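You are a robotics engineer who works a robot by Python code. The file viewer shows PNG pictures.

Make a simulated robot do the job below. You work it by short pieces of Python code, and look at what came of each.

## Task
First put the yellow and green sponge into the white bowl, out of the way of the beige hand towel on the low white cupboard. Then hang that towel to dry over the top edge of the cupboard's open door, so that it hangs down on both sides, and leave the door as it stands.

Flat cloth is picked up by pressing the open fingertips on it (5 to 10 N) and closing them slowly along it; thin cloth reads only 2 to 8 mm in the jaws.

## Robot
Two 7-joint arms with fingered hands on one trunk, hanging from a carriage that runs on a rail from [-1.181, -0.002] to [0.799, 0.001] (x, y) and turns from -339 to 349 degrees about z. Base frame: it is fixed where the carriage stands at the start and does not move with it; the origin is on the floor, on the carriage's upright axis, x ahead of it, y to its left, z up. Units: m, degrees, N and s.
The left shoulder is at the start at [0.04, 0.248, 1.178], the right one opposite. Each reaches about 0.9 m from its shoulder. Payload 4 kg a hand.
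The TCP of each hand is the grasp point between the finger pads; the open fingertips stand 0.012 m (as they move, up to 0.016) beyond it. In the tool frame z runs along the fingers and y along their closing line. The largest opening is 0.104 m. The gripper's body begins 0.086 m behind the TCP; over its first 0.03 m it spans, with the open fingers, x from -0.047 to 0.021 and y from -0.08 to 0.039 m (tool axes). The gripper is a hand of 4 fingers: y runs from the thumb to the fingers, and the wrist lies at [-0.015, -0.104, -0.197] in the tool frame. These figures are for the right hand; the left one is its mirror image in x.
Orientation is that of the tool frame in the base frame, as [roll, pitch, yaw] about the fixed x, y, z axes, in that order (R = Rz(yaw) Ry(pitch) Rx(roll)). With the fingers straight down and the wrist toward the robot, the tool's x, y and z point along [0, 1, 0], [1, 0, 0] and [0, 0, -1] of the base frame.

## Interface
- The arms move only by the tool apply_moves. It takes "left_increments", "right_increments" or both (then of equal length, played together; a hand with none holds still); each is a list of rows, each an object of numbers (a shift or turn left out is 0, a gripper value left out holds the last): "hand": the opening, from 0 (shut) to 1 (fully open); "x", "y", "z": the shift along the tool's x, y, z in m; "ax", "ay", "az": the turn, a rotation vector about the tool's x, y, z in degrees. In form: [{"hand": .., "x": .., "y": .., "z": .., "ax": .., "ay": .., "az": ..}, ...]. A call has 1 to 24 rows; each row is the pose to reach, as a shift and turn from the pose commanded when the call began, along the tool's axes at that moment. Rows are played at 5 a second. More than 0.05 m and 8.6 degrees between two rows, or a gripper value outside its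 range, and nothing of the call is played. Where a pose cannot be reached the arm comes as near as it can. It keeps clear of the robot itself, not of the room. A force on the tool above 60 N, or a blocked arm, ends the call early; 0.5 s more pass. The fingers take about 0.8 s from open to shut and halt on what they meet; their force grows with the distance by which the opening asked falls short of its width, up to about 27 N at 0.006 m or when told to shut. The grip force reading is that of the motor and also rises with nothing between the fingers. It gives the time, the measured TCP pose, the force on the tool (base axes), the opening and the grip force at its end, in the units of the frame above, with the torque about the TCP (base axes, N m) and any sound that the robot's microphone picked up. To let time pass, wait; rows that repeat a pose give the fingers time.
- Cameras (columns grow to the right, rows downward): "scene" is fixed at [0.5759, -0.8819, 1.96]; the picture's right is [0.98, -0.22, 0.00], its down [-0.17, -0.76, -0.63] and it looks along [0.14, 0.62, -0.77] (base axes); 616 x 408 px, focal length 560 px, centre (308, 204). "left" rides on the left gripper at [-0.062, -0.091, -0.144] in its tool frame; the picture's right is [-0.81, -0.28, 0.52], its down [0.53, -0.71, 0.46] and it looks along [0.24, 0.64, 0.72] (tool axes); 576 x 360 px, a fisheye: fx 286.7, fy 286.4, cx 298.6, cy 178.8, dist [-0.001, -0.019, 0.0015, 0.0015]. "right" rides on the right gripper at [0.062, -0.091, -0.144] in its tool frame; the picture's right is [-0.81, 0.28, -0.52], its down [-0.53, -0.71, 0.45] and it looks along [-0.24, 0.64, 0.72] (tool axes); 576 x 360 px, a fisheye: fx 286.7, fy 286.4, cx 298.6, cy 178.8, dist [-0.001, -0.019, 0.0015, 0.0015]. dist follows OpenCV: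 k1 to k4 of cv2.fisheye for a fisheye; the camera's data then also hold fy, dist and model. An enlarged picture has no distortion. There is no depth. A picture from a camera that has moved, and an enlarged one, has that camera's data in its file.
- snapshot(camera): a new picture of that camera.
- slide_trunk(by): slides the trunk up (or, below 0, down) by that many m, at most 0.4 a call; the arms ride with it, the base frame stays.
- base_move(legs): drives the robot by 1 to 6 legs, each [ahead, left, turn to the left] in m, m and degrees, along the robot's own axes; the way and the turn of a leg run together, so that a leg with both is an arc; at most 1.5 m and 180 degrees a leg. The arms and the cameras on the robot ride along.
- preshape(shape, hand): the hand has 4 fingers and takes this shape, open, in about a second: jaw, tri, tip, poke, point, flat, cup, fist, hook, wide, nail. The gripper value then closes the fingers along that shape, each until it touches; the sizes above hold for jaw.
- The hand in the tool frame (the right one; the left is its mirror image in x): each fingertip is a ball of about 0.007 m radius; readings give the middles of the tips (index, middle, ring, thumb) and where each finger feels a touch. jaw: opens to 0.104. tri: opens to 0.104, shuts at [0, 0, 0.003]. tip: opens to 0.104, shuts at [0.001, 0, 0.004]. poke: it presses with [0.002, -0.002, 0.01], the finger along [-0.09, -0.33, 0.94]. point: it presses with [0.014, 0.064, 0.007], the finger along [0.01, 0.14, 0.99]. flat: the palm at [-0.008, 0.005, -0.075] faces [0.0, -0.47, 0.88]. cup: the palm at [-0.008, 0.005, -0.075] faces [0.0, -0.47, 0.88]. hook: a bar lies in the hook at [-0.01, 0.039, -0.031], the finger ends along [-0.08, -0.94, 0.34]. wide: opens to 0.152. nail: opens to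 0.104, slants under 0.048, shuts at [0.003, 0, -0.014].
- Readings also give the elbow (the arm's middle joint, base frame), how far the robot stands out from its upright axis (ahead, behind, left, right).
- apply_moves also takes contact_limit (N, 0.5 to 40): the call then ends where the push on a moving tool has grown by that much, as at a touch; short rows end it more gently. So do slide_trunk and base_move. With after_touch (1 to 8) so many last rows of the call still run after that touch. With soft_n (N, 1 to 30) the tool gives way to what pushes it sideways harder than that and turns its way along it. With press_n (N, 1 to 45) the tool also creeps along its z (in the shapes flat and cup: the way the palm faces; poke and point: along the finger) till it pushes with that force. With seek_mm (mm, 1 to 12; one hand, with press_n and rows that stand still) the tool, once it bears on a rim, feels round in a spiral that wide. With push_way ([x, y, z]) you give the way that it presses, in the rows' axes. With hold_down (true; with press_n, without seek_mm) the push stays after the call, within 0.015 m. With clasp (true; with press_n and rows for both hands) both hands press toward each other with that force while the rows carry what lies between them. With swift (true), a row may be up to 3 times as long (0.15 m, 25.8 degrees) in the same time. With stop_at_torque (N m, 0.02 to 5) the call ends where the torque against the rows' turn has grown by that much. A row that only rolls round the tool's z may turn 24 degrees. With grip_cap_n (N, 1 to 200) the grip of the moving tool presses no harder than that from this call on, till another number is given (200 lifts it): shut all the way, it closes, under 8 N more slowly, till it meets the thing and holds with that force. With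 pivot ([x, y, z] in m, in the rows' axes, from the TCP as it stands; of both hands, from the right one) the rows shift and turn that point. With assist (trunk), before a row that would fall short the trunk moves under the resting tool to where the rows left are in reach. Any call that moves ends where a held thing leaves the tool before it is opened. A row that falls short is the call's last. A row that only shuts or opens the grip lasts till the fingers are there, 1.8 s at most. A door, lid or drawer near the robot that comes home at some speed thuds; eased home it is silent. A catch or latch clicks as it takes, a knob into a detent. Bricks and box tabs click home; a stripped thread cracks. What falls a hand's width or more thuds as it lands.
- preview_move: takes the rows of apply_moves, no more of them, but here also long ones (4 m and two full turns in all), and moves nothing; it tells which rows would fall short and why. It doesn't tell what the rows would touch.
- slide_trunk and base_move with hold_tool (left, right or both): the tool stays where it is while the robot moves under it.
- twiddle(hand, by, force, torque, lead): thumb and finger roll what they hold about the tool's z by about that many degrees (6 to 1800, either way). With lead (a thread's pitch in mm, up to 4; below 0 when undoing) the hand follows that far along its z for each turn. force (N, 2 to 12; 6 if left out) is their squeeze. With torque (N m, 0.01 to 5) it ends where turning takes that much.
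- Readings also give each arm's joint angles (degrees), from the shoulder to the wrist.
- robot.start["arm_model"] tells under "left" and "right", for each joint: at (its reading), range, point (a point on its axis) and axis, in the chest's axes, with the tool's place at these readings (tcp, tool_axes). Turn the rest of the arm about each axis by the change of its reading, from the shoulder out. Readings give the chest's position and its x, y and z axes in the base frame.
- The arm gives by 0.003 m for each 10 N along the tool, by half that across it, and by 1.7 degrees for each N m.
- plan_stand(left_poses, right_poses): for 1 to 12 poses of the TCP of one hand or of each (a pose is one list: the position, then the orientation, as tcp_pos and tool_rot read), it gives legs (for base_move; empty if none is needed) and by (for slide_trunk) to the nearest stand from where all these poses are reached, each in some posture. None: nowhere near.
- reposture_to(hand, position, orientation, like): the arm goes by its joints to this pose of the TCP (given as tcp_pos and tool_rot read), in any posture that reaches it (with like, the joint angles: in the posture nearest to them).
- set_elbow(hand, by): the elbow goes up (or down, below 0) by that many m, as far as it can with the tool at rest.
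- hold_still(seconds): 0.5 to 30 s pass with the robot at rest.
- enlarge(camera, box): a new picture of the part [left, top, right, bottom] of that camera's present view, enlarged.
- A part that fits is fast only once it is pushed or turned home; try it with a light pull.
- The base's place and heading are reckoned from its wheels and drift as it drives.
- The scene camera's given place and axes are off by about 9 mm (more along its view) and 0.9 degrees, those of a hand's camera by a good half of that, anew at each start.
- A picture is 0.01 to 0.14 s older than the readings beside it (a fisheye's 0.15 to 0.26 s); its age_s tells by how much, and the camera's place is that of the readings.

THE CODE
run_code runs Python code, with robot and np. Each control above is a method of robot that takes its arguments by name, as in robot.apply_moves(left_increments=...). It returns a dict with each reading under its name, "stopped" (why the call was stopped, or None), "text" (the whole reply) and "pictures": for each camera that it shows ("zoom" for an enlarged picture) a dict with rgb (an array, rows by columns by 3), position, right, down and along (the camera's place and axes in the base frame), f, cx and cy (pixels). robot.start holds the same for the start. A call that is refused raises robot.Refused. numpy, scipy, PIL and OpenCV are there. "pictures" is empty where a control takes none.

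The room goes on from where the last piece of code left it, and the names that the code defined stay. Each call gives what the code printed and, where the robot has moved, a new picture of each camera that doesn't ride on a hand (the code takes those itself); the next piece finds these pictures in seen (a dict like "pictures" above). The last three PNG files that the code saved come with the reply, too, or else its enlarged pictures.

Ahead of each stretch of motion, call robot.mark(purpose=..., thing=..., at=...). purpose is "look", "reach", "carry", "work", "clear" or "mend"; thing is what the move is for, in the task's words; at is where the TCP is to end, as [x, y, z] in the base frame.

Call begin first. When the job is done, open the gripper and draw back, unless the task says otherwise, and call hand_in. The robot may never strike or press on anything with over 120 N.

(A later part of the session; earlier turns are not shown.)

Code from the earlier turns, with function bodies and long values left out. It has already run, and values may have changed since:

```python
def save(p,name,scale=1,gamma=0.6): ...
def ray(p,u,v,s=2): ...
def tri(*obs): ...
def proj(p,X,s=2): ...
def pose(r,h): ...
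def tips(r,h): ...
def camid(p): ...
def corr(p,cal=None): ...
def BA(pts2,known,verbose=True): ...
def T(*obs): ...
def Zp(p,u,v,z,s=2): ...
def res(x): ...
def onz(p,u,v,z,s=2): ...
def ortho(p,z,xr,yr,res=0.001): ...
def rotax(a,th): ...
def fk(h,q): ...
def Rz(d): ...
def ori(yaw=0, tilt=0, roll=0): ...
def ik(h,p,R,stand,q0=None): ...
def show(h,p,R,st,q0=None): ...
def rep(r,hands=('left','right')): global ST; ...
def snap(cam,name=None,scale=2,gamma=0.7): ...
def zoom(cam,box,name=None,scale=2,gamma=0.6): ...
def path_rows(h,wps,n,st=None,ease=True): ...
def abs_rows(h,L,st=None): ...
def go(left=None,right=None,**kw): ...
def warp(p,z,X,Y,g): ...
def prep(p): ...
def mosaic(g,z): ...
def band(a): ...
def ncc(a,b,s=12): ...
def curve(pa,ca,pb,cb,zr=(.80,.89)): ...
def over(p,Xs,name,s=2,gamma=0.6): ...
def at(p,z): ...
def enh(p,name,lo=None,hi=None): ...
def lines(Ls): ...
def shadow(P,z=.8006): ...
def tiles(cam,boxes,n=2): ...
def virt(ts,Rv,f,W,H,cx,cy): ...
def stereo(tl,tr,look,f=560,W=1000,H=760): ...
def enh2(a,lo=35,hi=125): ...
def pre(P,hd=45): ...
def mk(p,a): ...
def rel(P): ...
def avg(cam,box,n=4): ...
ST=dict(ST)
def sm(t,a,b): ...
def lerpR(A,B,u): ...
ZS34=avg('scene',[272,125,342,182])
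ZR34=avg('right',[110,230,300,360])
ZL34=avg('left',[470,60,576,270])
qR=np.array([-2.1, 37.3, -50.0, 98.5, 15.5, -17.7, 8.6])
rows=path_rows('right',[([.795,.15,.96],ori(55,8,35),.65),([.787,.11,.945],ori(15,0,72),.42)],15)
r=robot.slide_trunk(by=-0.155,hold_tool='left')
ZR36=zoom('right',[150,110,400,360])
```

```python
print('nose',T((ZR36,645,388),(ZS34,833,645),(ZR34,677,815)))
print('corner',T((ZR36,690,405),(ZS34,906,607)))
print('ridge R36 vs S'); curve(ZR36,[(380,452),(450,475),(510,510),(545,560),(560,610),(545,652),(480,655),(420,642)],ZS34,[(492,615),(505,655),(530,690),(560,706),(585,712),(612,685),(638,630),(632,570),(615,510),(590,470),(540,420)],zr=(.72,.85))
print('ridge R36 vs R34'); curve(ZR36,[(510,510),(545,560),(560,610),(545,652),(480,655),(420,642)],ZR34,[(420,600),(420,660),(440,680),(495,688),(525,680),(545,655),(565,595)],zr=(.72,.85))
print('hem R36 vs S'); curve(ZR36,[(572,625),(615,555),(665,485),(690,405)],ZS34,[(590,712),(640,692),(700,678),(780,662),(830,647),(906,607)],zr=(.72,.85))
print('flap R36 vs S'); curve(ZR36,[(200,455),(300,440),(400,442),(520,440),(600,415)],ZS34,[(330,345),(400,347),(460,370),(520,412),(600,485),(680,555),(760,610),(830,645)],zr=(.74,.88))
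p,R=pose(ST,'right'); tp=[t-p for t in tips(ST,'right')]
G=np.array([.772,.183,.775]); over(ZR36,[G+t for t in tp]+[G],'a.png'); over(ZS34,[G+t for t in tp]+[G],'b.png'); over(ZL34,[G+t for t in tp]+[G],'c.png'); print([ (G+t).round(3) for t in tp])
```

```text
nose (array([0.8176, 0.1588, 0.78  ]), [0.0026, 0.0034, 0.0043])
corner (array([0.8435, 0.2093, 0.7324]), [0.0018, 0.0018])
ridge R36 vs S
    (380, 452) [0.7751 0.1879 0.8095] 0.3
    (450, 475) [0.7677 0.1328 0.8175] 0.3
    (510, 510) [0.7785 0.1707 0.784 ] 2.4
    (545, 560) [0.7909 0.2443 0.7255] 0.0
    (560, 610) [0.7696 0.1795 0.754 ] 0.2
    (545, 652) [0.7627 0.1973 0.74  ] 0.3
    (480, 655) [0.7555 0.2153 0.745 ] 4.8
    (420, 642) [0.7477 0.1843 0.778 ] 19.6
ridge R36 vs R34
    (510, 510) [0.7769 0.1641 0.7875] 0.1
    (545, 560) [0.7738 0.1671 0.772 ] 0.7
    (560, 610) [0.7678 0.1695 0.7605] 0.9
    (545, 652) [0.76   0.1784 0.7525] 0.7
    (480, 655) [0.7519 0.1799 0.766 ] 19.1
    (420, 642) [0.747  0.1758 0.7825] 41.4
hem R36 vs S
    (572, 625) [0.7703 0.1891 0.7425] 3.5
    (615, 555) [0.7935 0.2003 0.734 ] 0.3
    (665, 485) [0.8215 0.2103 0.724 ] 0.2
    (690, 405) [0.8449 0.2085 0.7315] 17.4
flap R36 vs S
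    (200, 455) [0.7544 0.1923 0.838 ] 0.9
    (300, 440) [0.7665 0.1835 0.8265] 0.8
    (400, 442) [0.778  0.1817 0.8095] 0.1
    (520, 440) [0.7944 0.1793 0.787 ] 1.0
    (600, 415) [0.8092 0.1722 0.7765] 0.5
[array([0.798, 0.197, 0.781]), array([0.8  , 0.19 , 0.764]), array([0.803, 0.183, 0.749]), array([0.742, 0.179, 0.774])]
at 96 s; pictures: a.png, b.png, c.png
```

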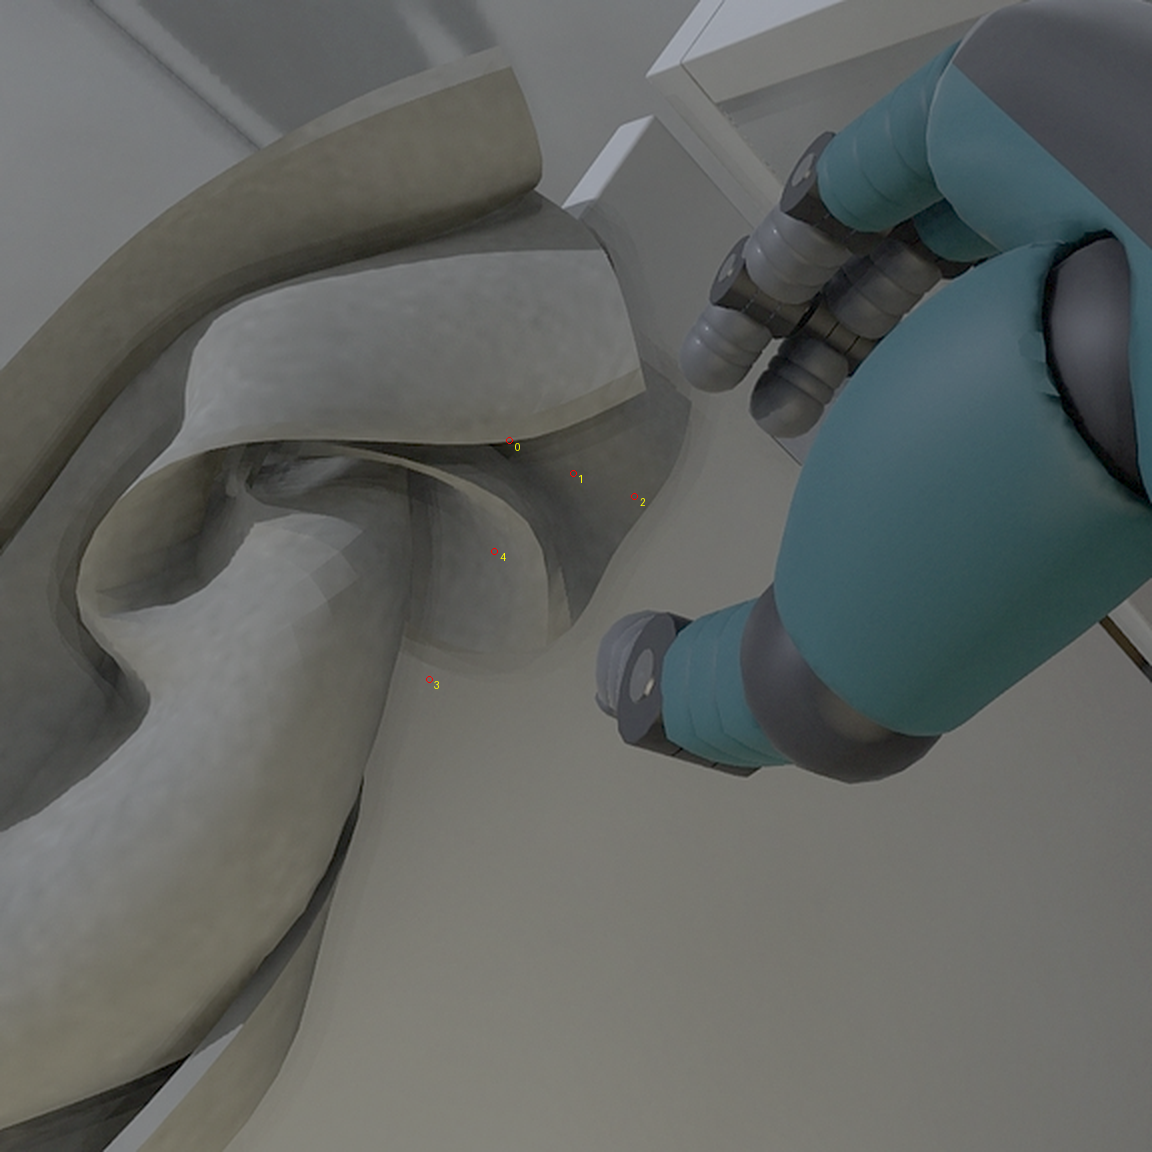

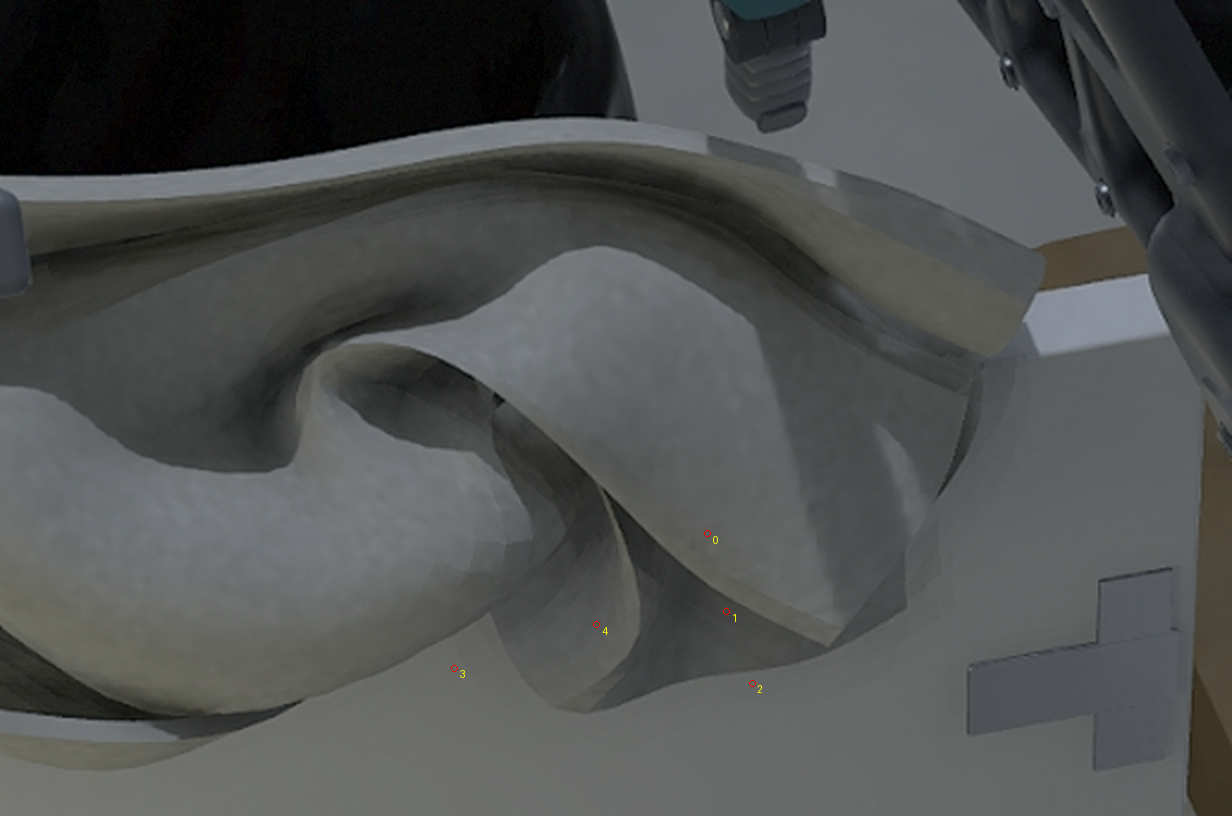

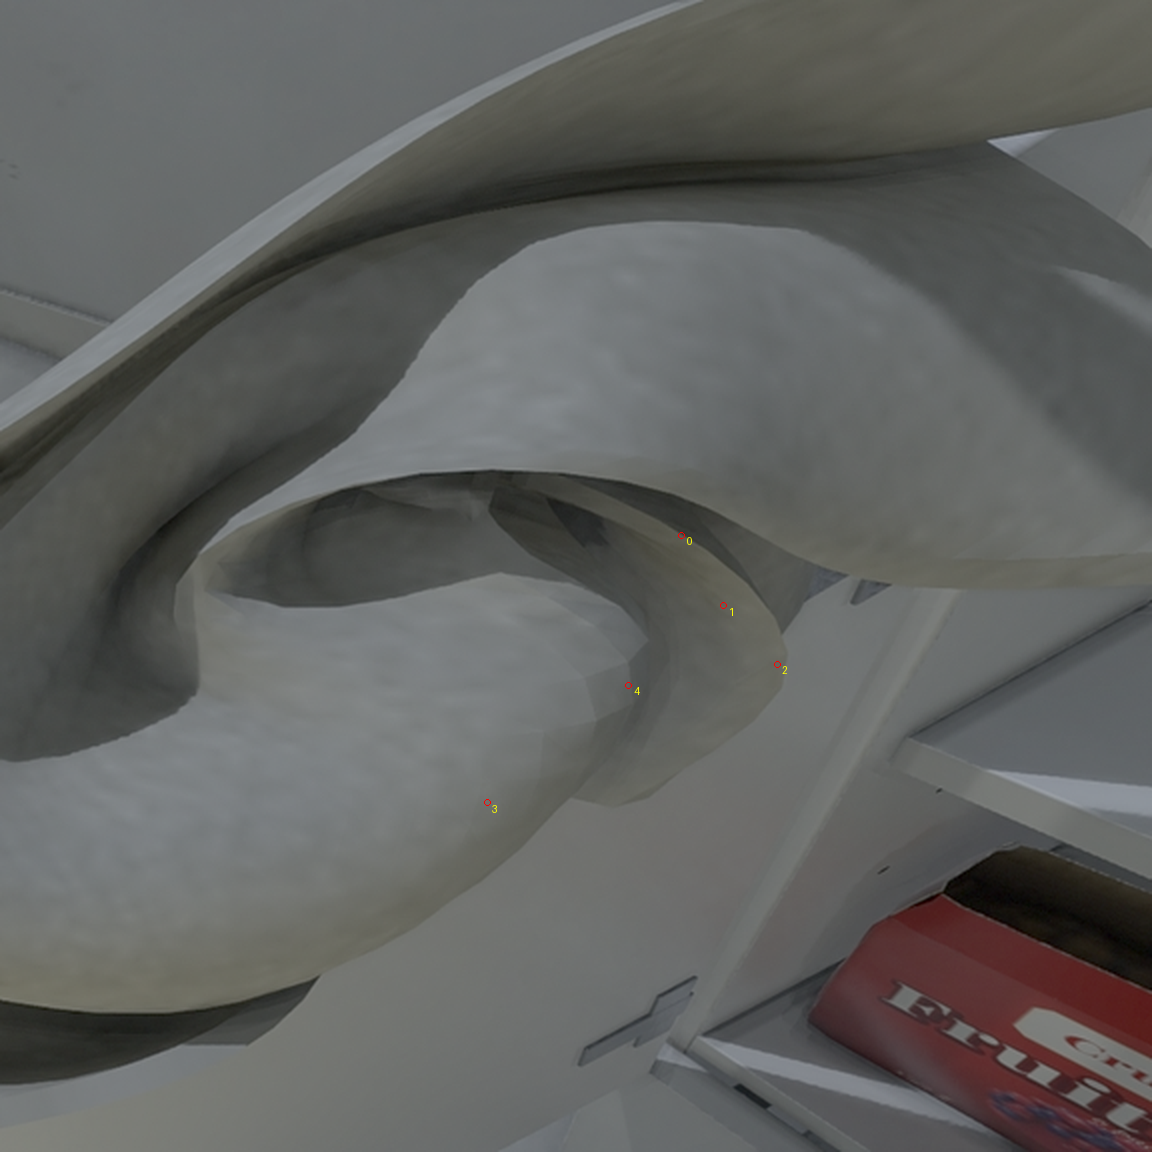

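```python
Rg=ori(15,0,74)
rows=path_rows('right',[([.779,.143,.766],Rg,.40),([.774,.170,.766],Rg,.40),([.773,.183,.773],Rg,.40)],9)
go(right=rows,contact_limit=3)
print(np.round(tips(ST,'right'),3))
```

```text
t 99.4 stopped None base [0.4864, 0.0019, 44.9] chest [0.4838, -0.0003, 1.4017]
  right [0.7705, 0.1843, 0.7726] [-178.3, -74.1, 103.4] F [-0.6, 0.5, 0.2] gap 0.043 grip 0.1 q [-11.5, 20.7, -48.5, 65.3, 45.0, 40.2, 55.3] el [0.7226, -0.2448, 1.0926]
[[0.797 0.197 0.777]
 [0.798 0.191 0.761]
 [0.8   0.184 0.747]
 [0.743 0.179 0.772]]
at 99 s; pictures: scene
```

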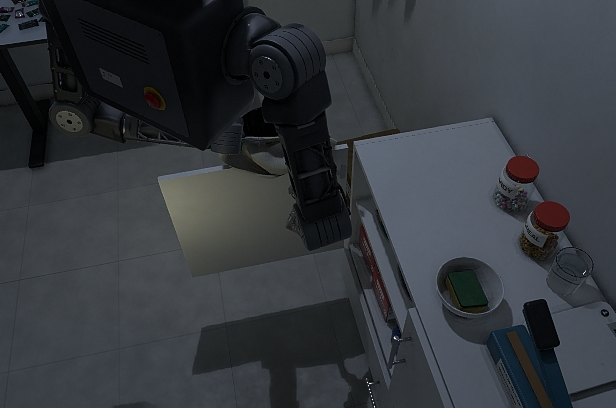

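```python
R37=snap('right','a.png'); L37=snap('left','b.png'); ZR37=zoom('right',[200,120,400,330]); enh(ZR37,'c.png')
```

```text
at 99 s; pictures: a.png, b.png, c.png
```

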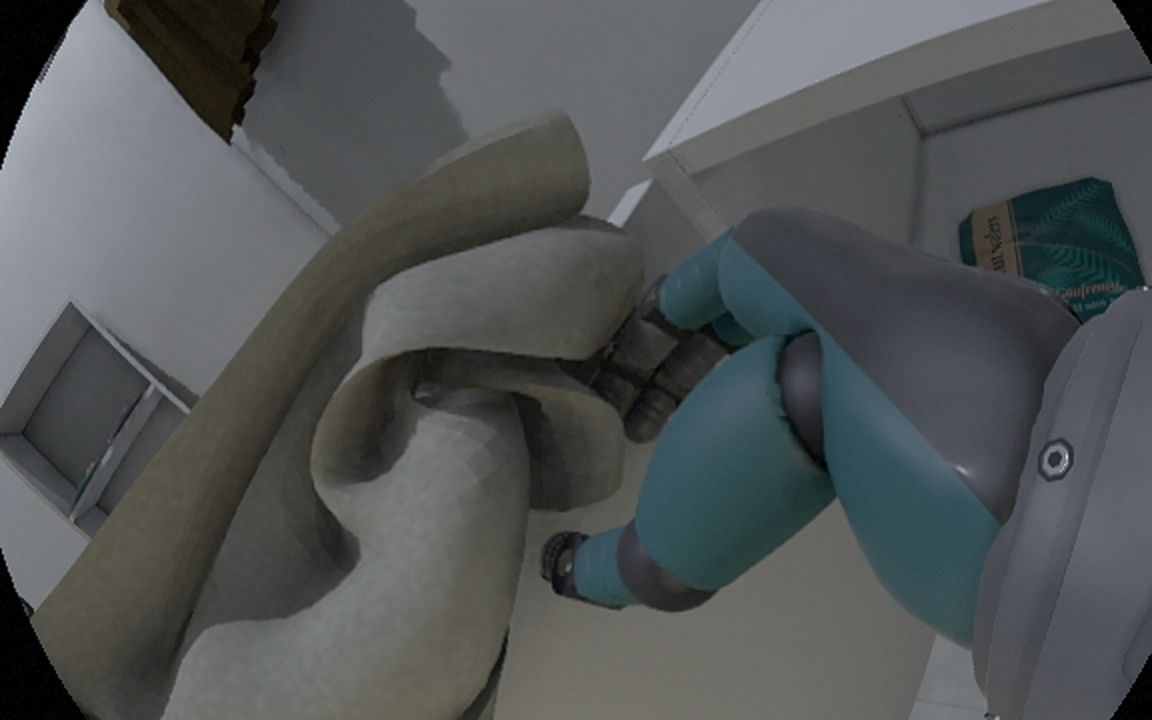

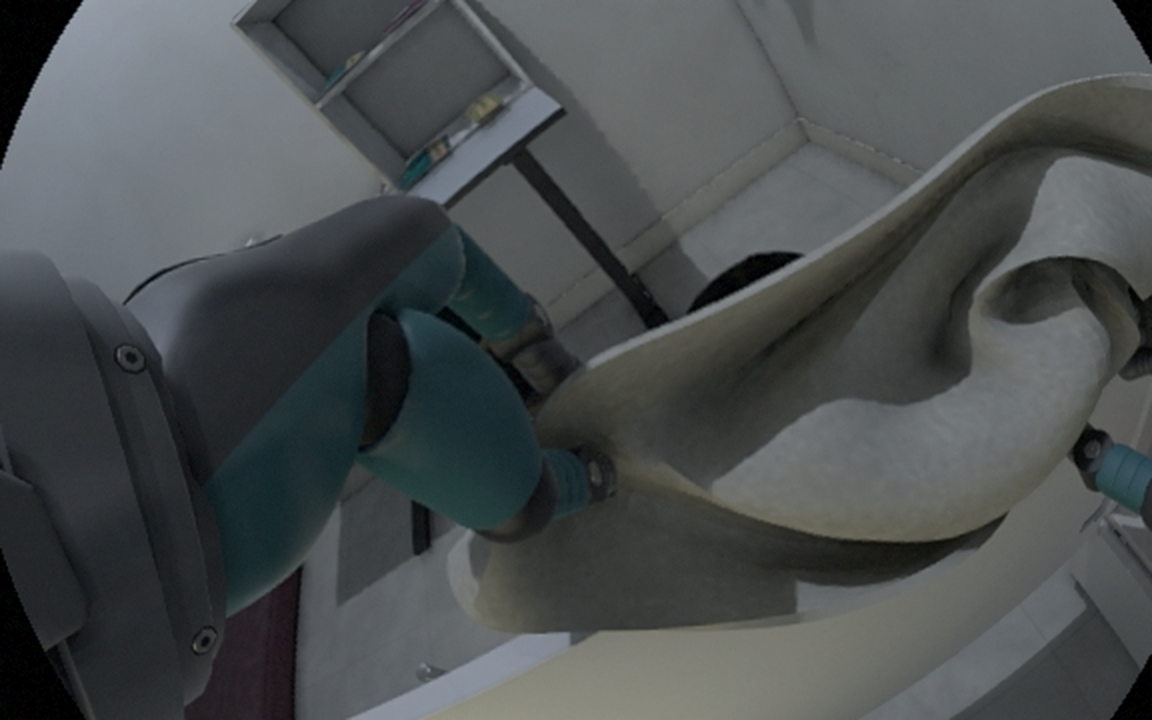

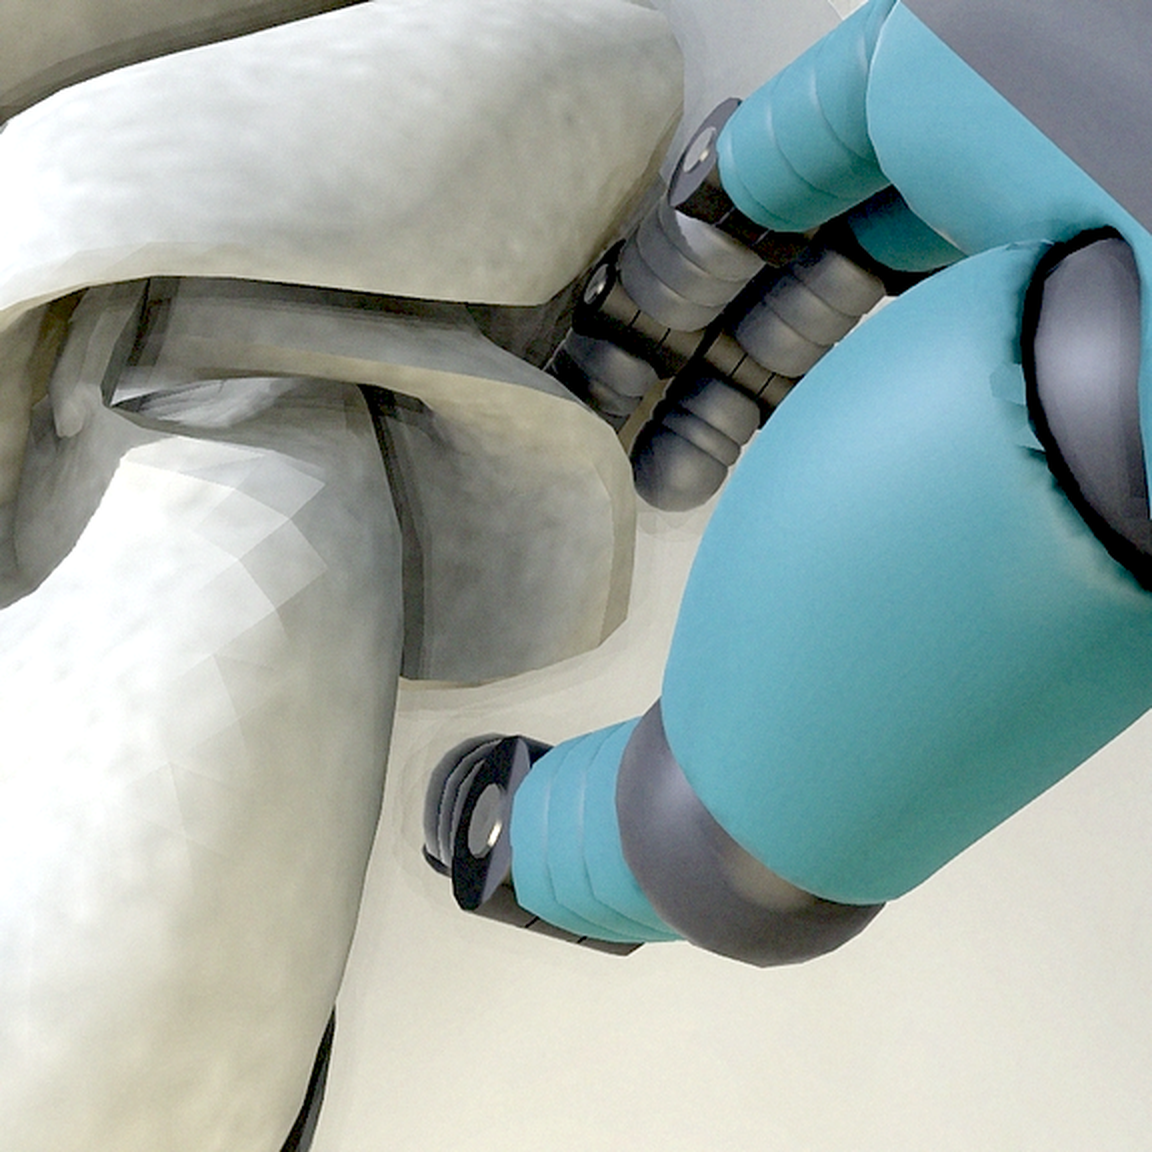

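```python
rows=abs_rows('right',[([.772,.1845,.776],Rg,.36),([.7725,.1845,.779],Rg,.26),([.7725,.1845,.779],Rg,.14),([.7725,.1845,.779],Rg,0),([.7725,.1845,.779],Rg,0)])
r=go(right=rows); print(r['text'])
```

```text
t 101.3 stopped None base [0.4864, 0.0019, 44.9] chest [0.4838, -0.0004, 1.4017]
  right [0.7739, 0.183, 0.7785] [-180.0, -73.9, 105.1] F [0.5, 0.2, 0.3] gap 0.012 grip 20.2 q [-12.3, 21.5, -47.6, 67.5, 45.4, 39.1, 54.1] el [0.7235, -0.2506, 1.0947]
t: 101.3
left_tcp_pos: [0.597, 0.2349, 0.8593]
left_tool_rot: [167.7, -0.1, 174.3]
left_ft_force: [-0.1, 0.1, -0.9]
left_mean force: [0.21, -0.28, -0.57]
left_ft_torque: [0.0, 0.01, -0.03]
left_finger_gap: 0.0054
left_grip_force: 20.3
left_shape: jaw
left_fingertips: [[-0.0058, 0.0101, 0.0039], [0.0105, 0.0079, 0.0039], [0.0276, 0.005, 0.0006], [0.0001, -0.0082, 0.0013]]
left_joint angles: [-15.2, 17.1, -61.3, 106.9, -53.4, -96.0, 102.1]
left_elbow: [0.2396, 0.207, 1.0912]
right_tcp_pos: [0.7739, 0.183, 0.7785]
right_tool_rot: [-180.0, -73.9, 105.1]
right_ft_force: [0.5, 0.2, 0.3]
right_mean force: [0.04, 0.15, -0.03]
right_ft_torque: [0.0, 0.03, -0.03]
right_finger_gap: 0.012
right_grip_force: 20.2
right_shape: jaw
right_fingertips: [[0.0061, 0.0126, 0.003], [-0.0105, 0.0077, 0.0009], [-0.0265, 0.0109, 0.0006], [0.0023, -0.0029, -0.0005]]
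right_joint angles: [-12.3, 21.5, -47.6, 67.5, 45.4, 39.1, 54.1]
right_elbow: [0.7235, -0.2506, 1.0947]
right joints allow a turn about the tool's z of: [40.0, -50.0]
trunk travel left (down, up): [-0.525, 0.238]
robot x, y, heading: [0.4864, 0.0019, 44.9]
stands out: [0.368, 0.099, 0.387, 0.429]
chest position: [0.4838, -0.0004, 1.4017]
chest axes: [[0.7104, 0.7038, 0.0], [-0.7038, 0.7104, 0.0], [0.0, 0.0, 1.0]]
at 101 s; pictures: scene
```

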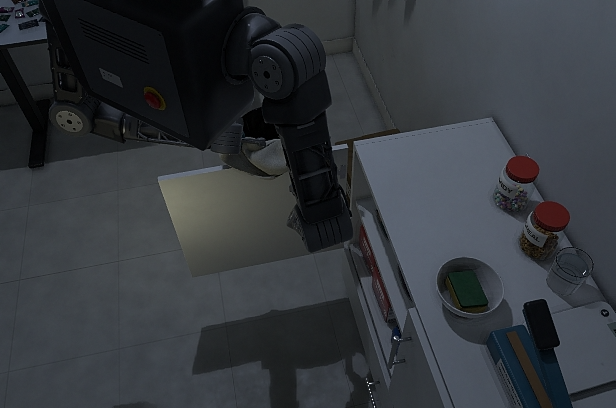

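```python
R38=snap('right','a.png'); ZR38=zoom('right',[200,120,400,330]); enh(ZR38,'c.png')
```

```text
at 103 s; pictures: a.png, c.png
```

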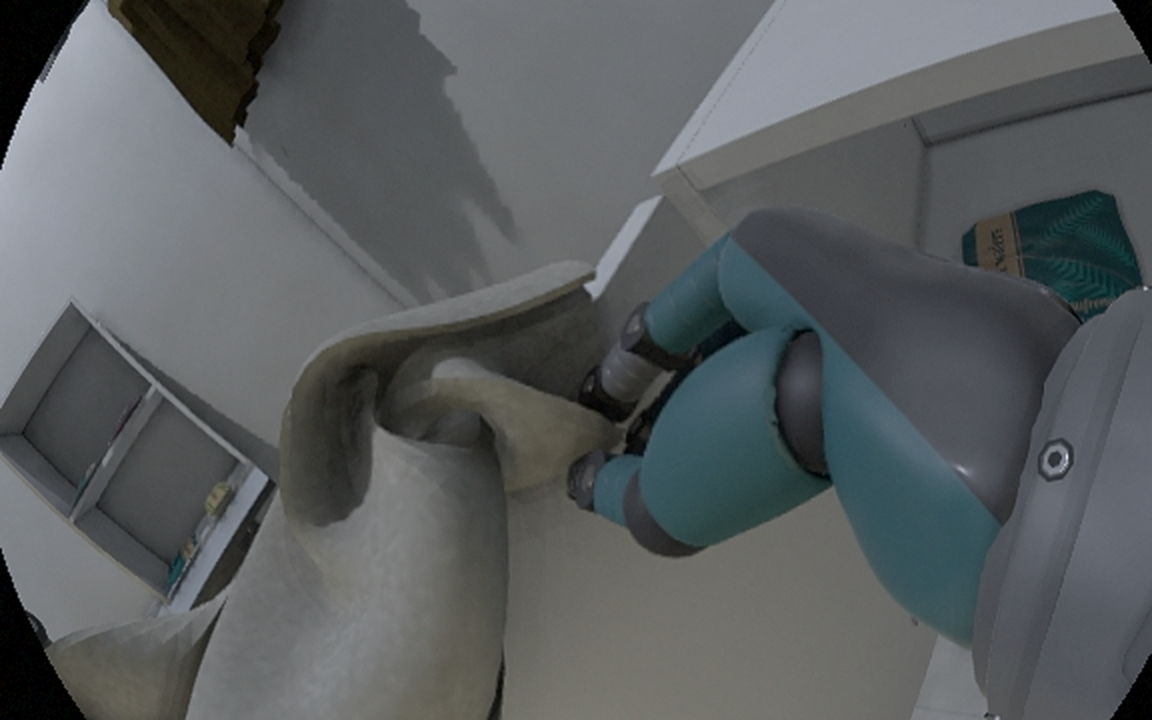

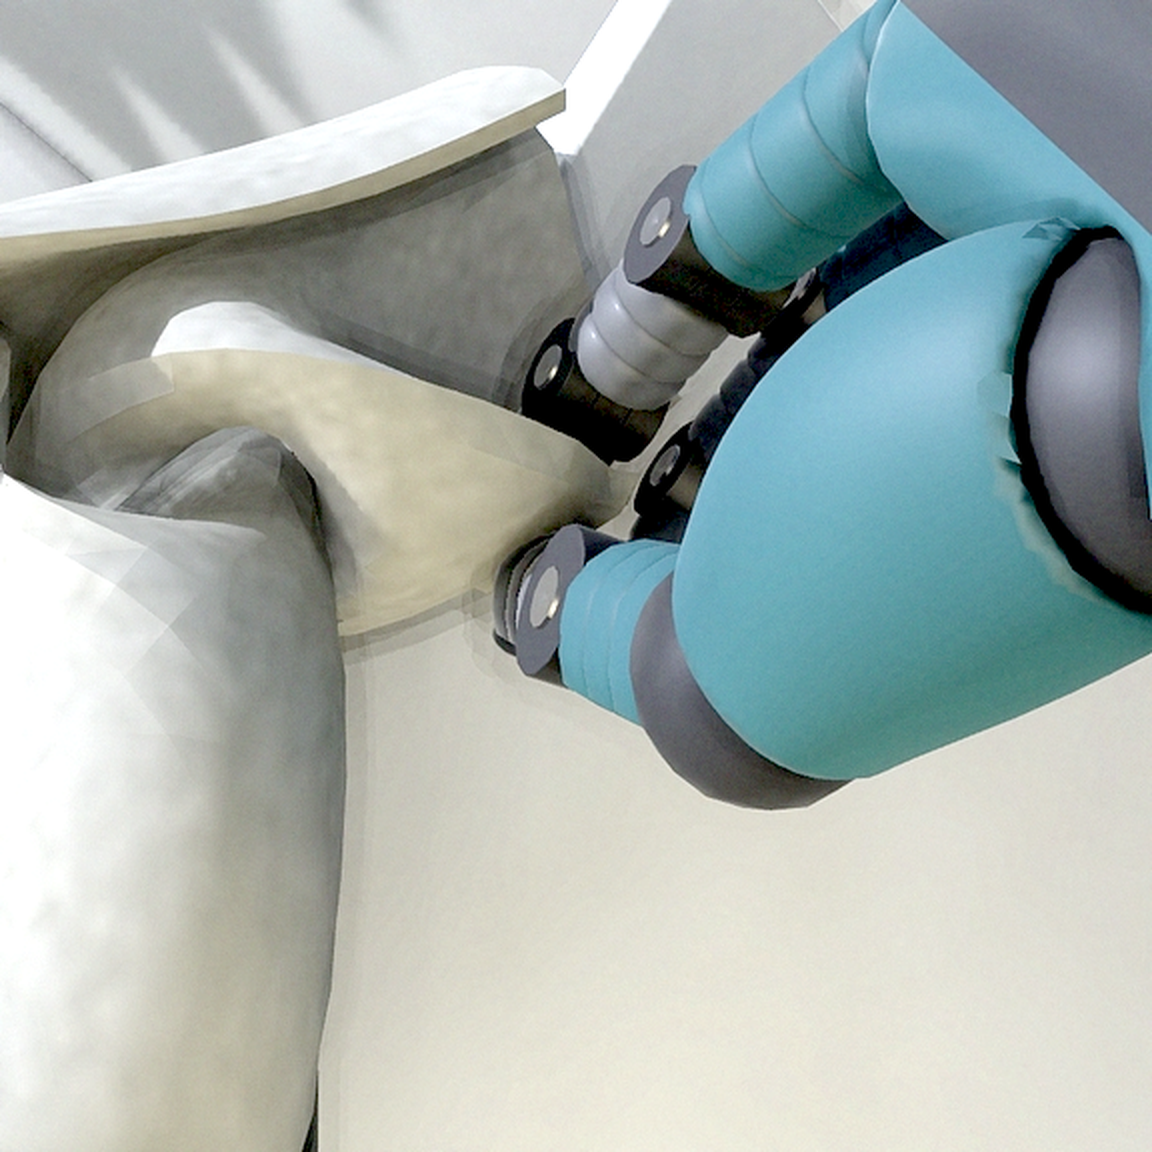

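```python
L38=snap('left','a.png'); ZS38=zoom('scene',[200,110,340,200]); enh(ZS38,'b.png')
```

```text
at 104 s; pictures: a.png, b.png
```

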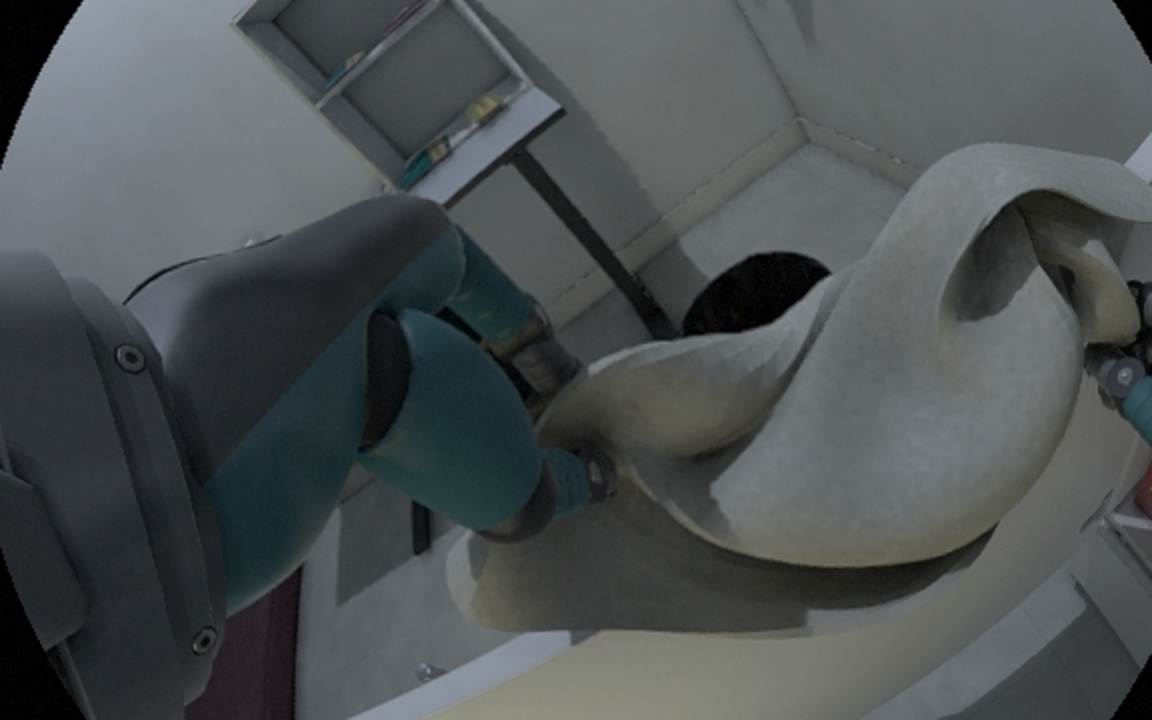

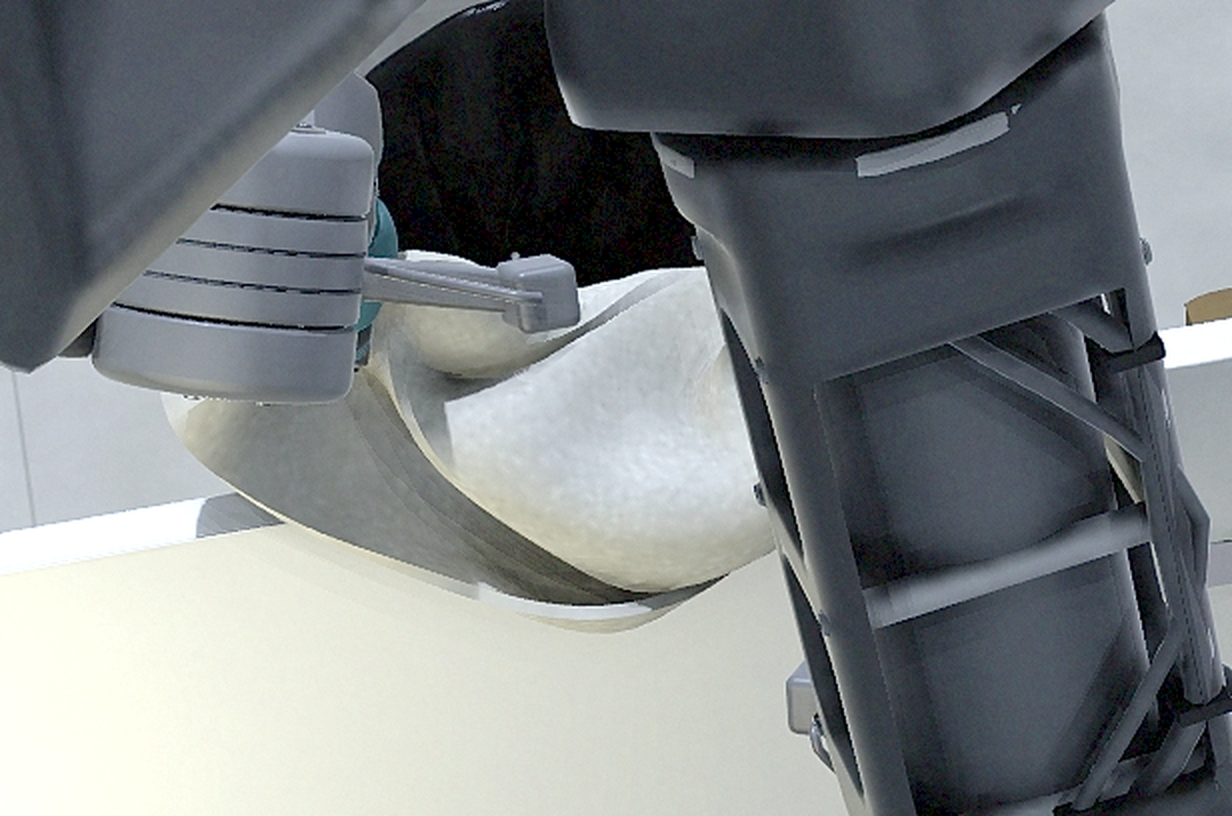

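```python
robot.mark(purpose='work',thing='beige hand towel',at=[.765,.03,.85])
rows=path_rows('right',[([.772,.14,.795],ori(15,0,70),None),([.765,.03,.85],ori(18,0,60),None)],14)
r=go(right=rows); print(r['left_ft_force'],r['left_finger_gap'])
```

```text
t 106.9 stopped None base [0.4864, 0.0019, 44.9] chest [0.4838, -0.0004, 1.4017]
  right [0.7647, 0.0311, 0.8523] [179.5, -60.1, 108.4] F [-0.4, 0.3, 0.1] gap 0.0034 grip 19.9 q [-44.4, 40.9, -29.0, 103.3, 54.5, 27.5, 34.5] el [0.7145, -0.4024, 1.1996]
[1.3, -0.4, -0.9] 0.0054
at 107 s; pictures: scene
```

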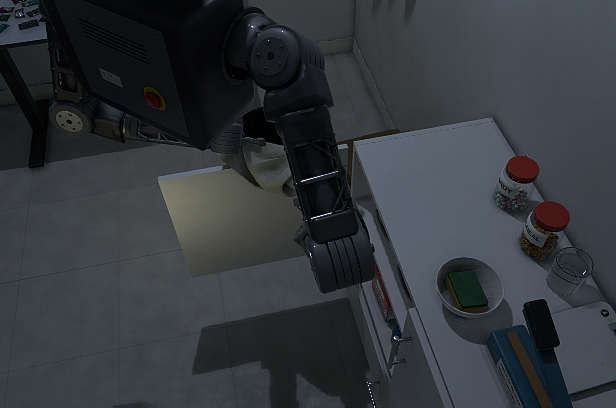

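```python
R39=snap('right','a.png'); L39=snap('left','b.png'); ZS39=zoom('scene',[150,100,380,260]); enh(ZS39,'c.png')
```

```text
at 109 s; pictures: a.png, b.png, c.png
```

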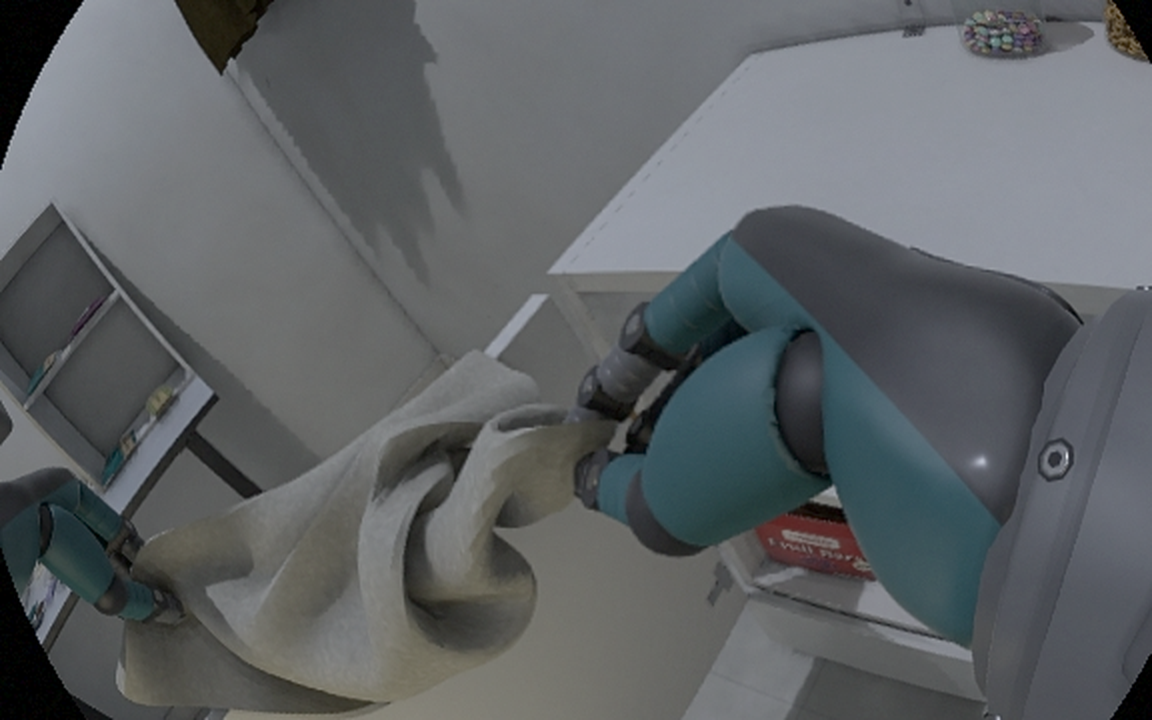

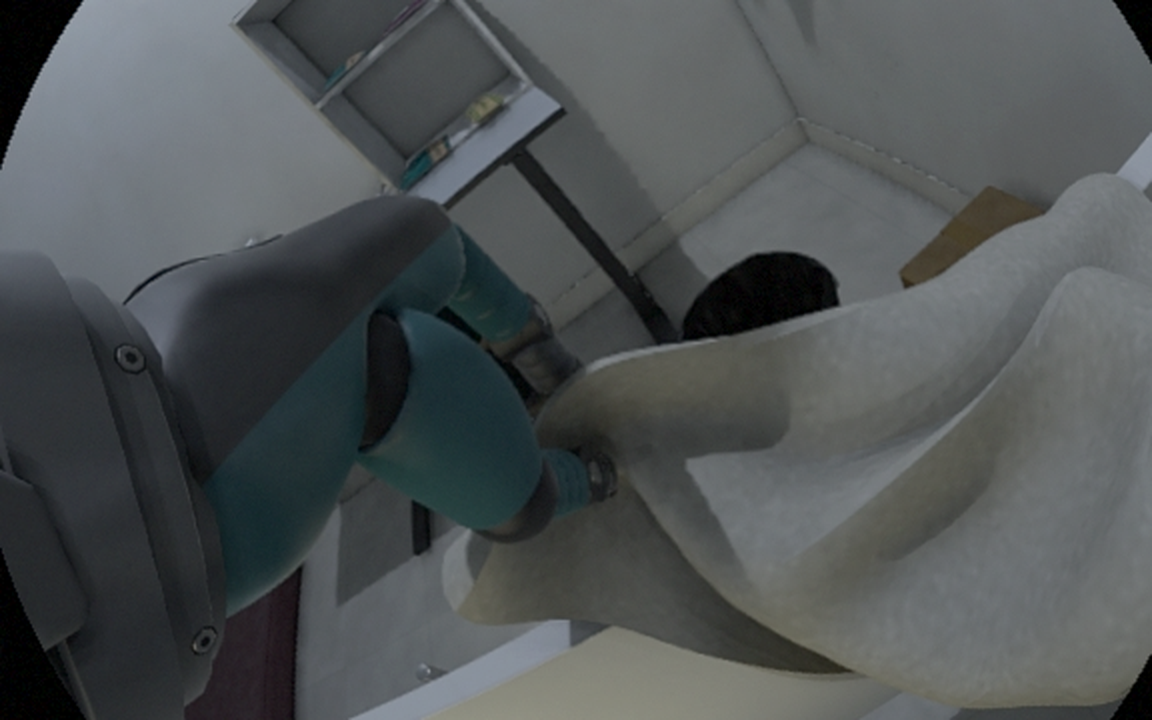

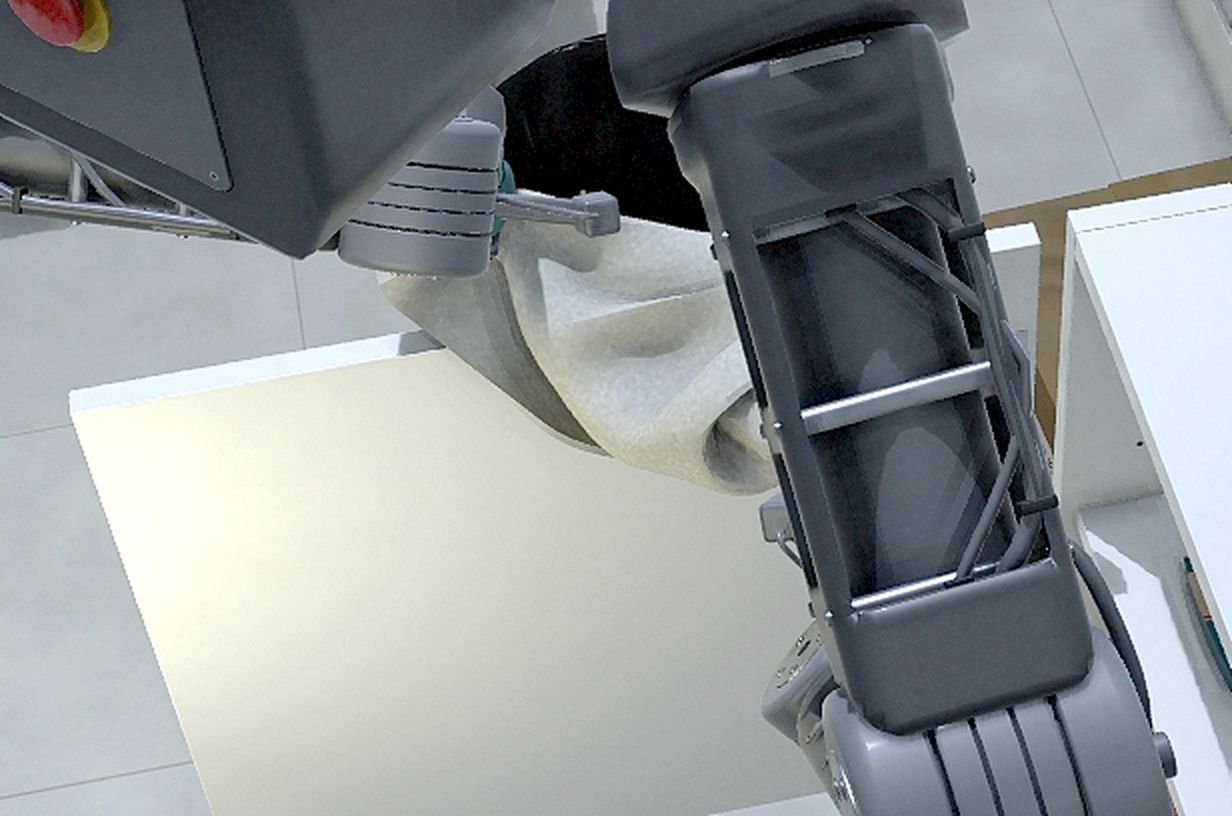

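```python
ZR39=zoom('right',[140,150,340,360]); enh(ZR39,'a.png')
ZL39=zoom('left',[330,80,576,360]); enh(ZL39,'b.png')
p=avg('scene',[145,160,205,200]); save(p,'c.png',2,0.6); print(proj(corr(p),np.array([.36,.2146,.7975]),2))
```

```text
[270.7722099  424.02822176]
at 109 s; pictures: a.png, b.png, c.png
```

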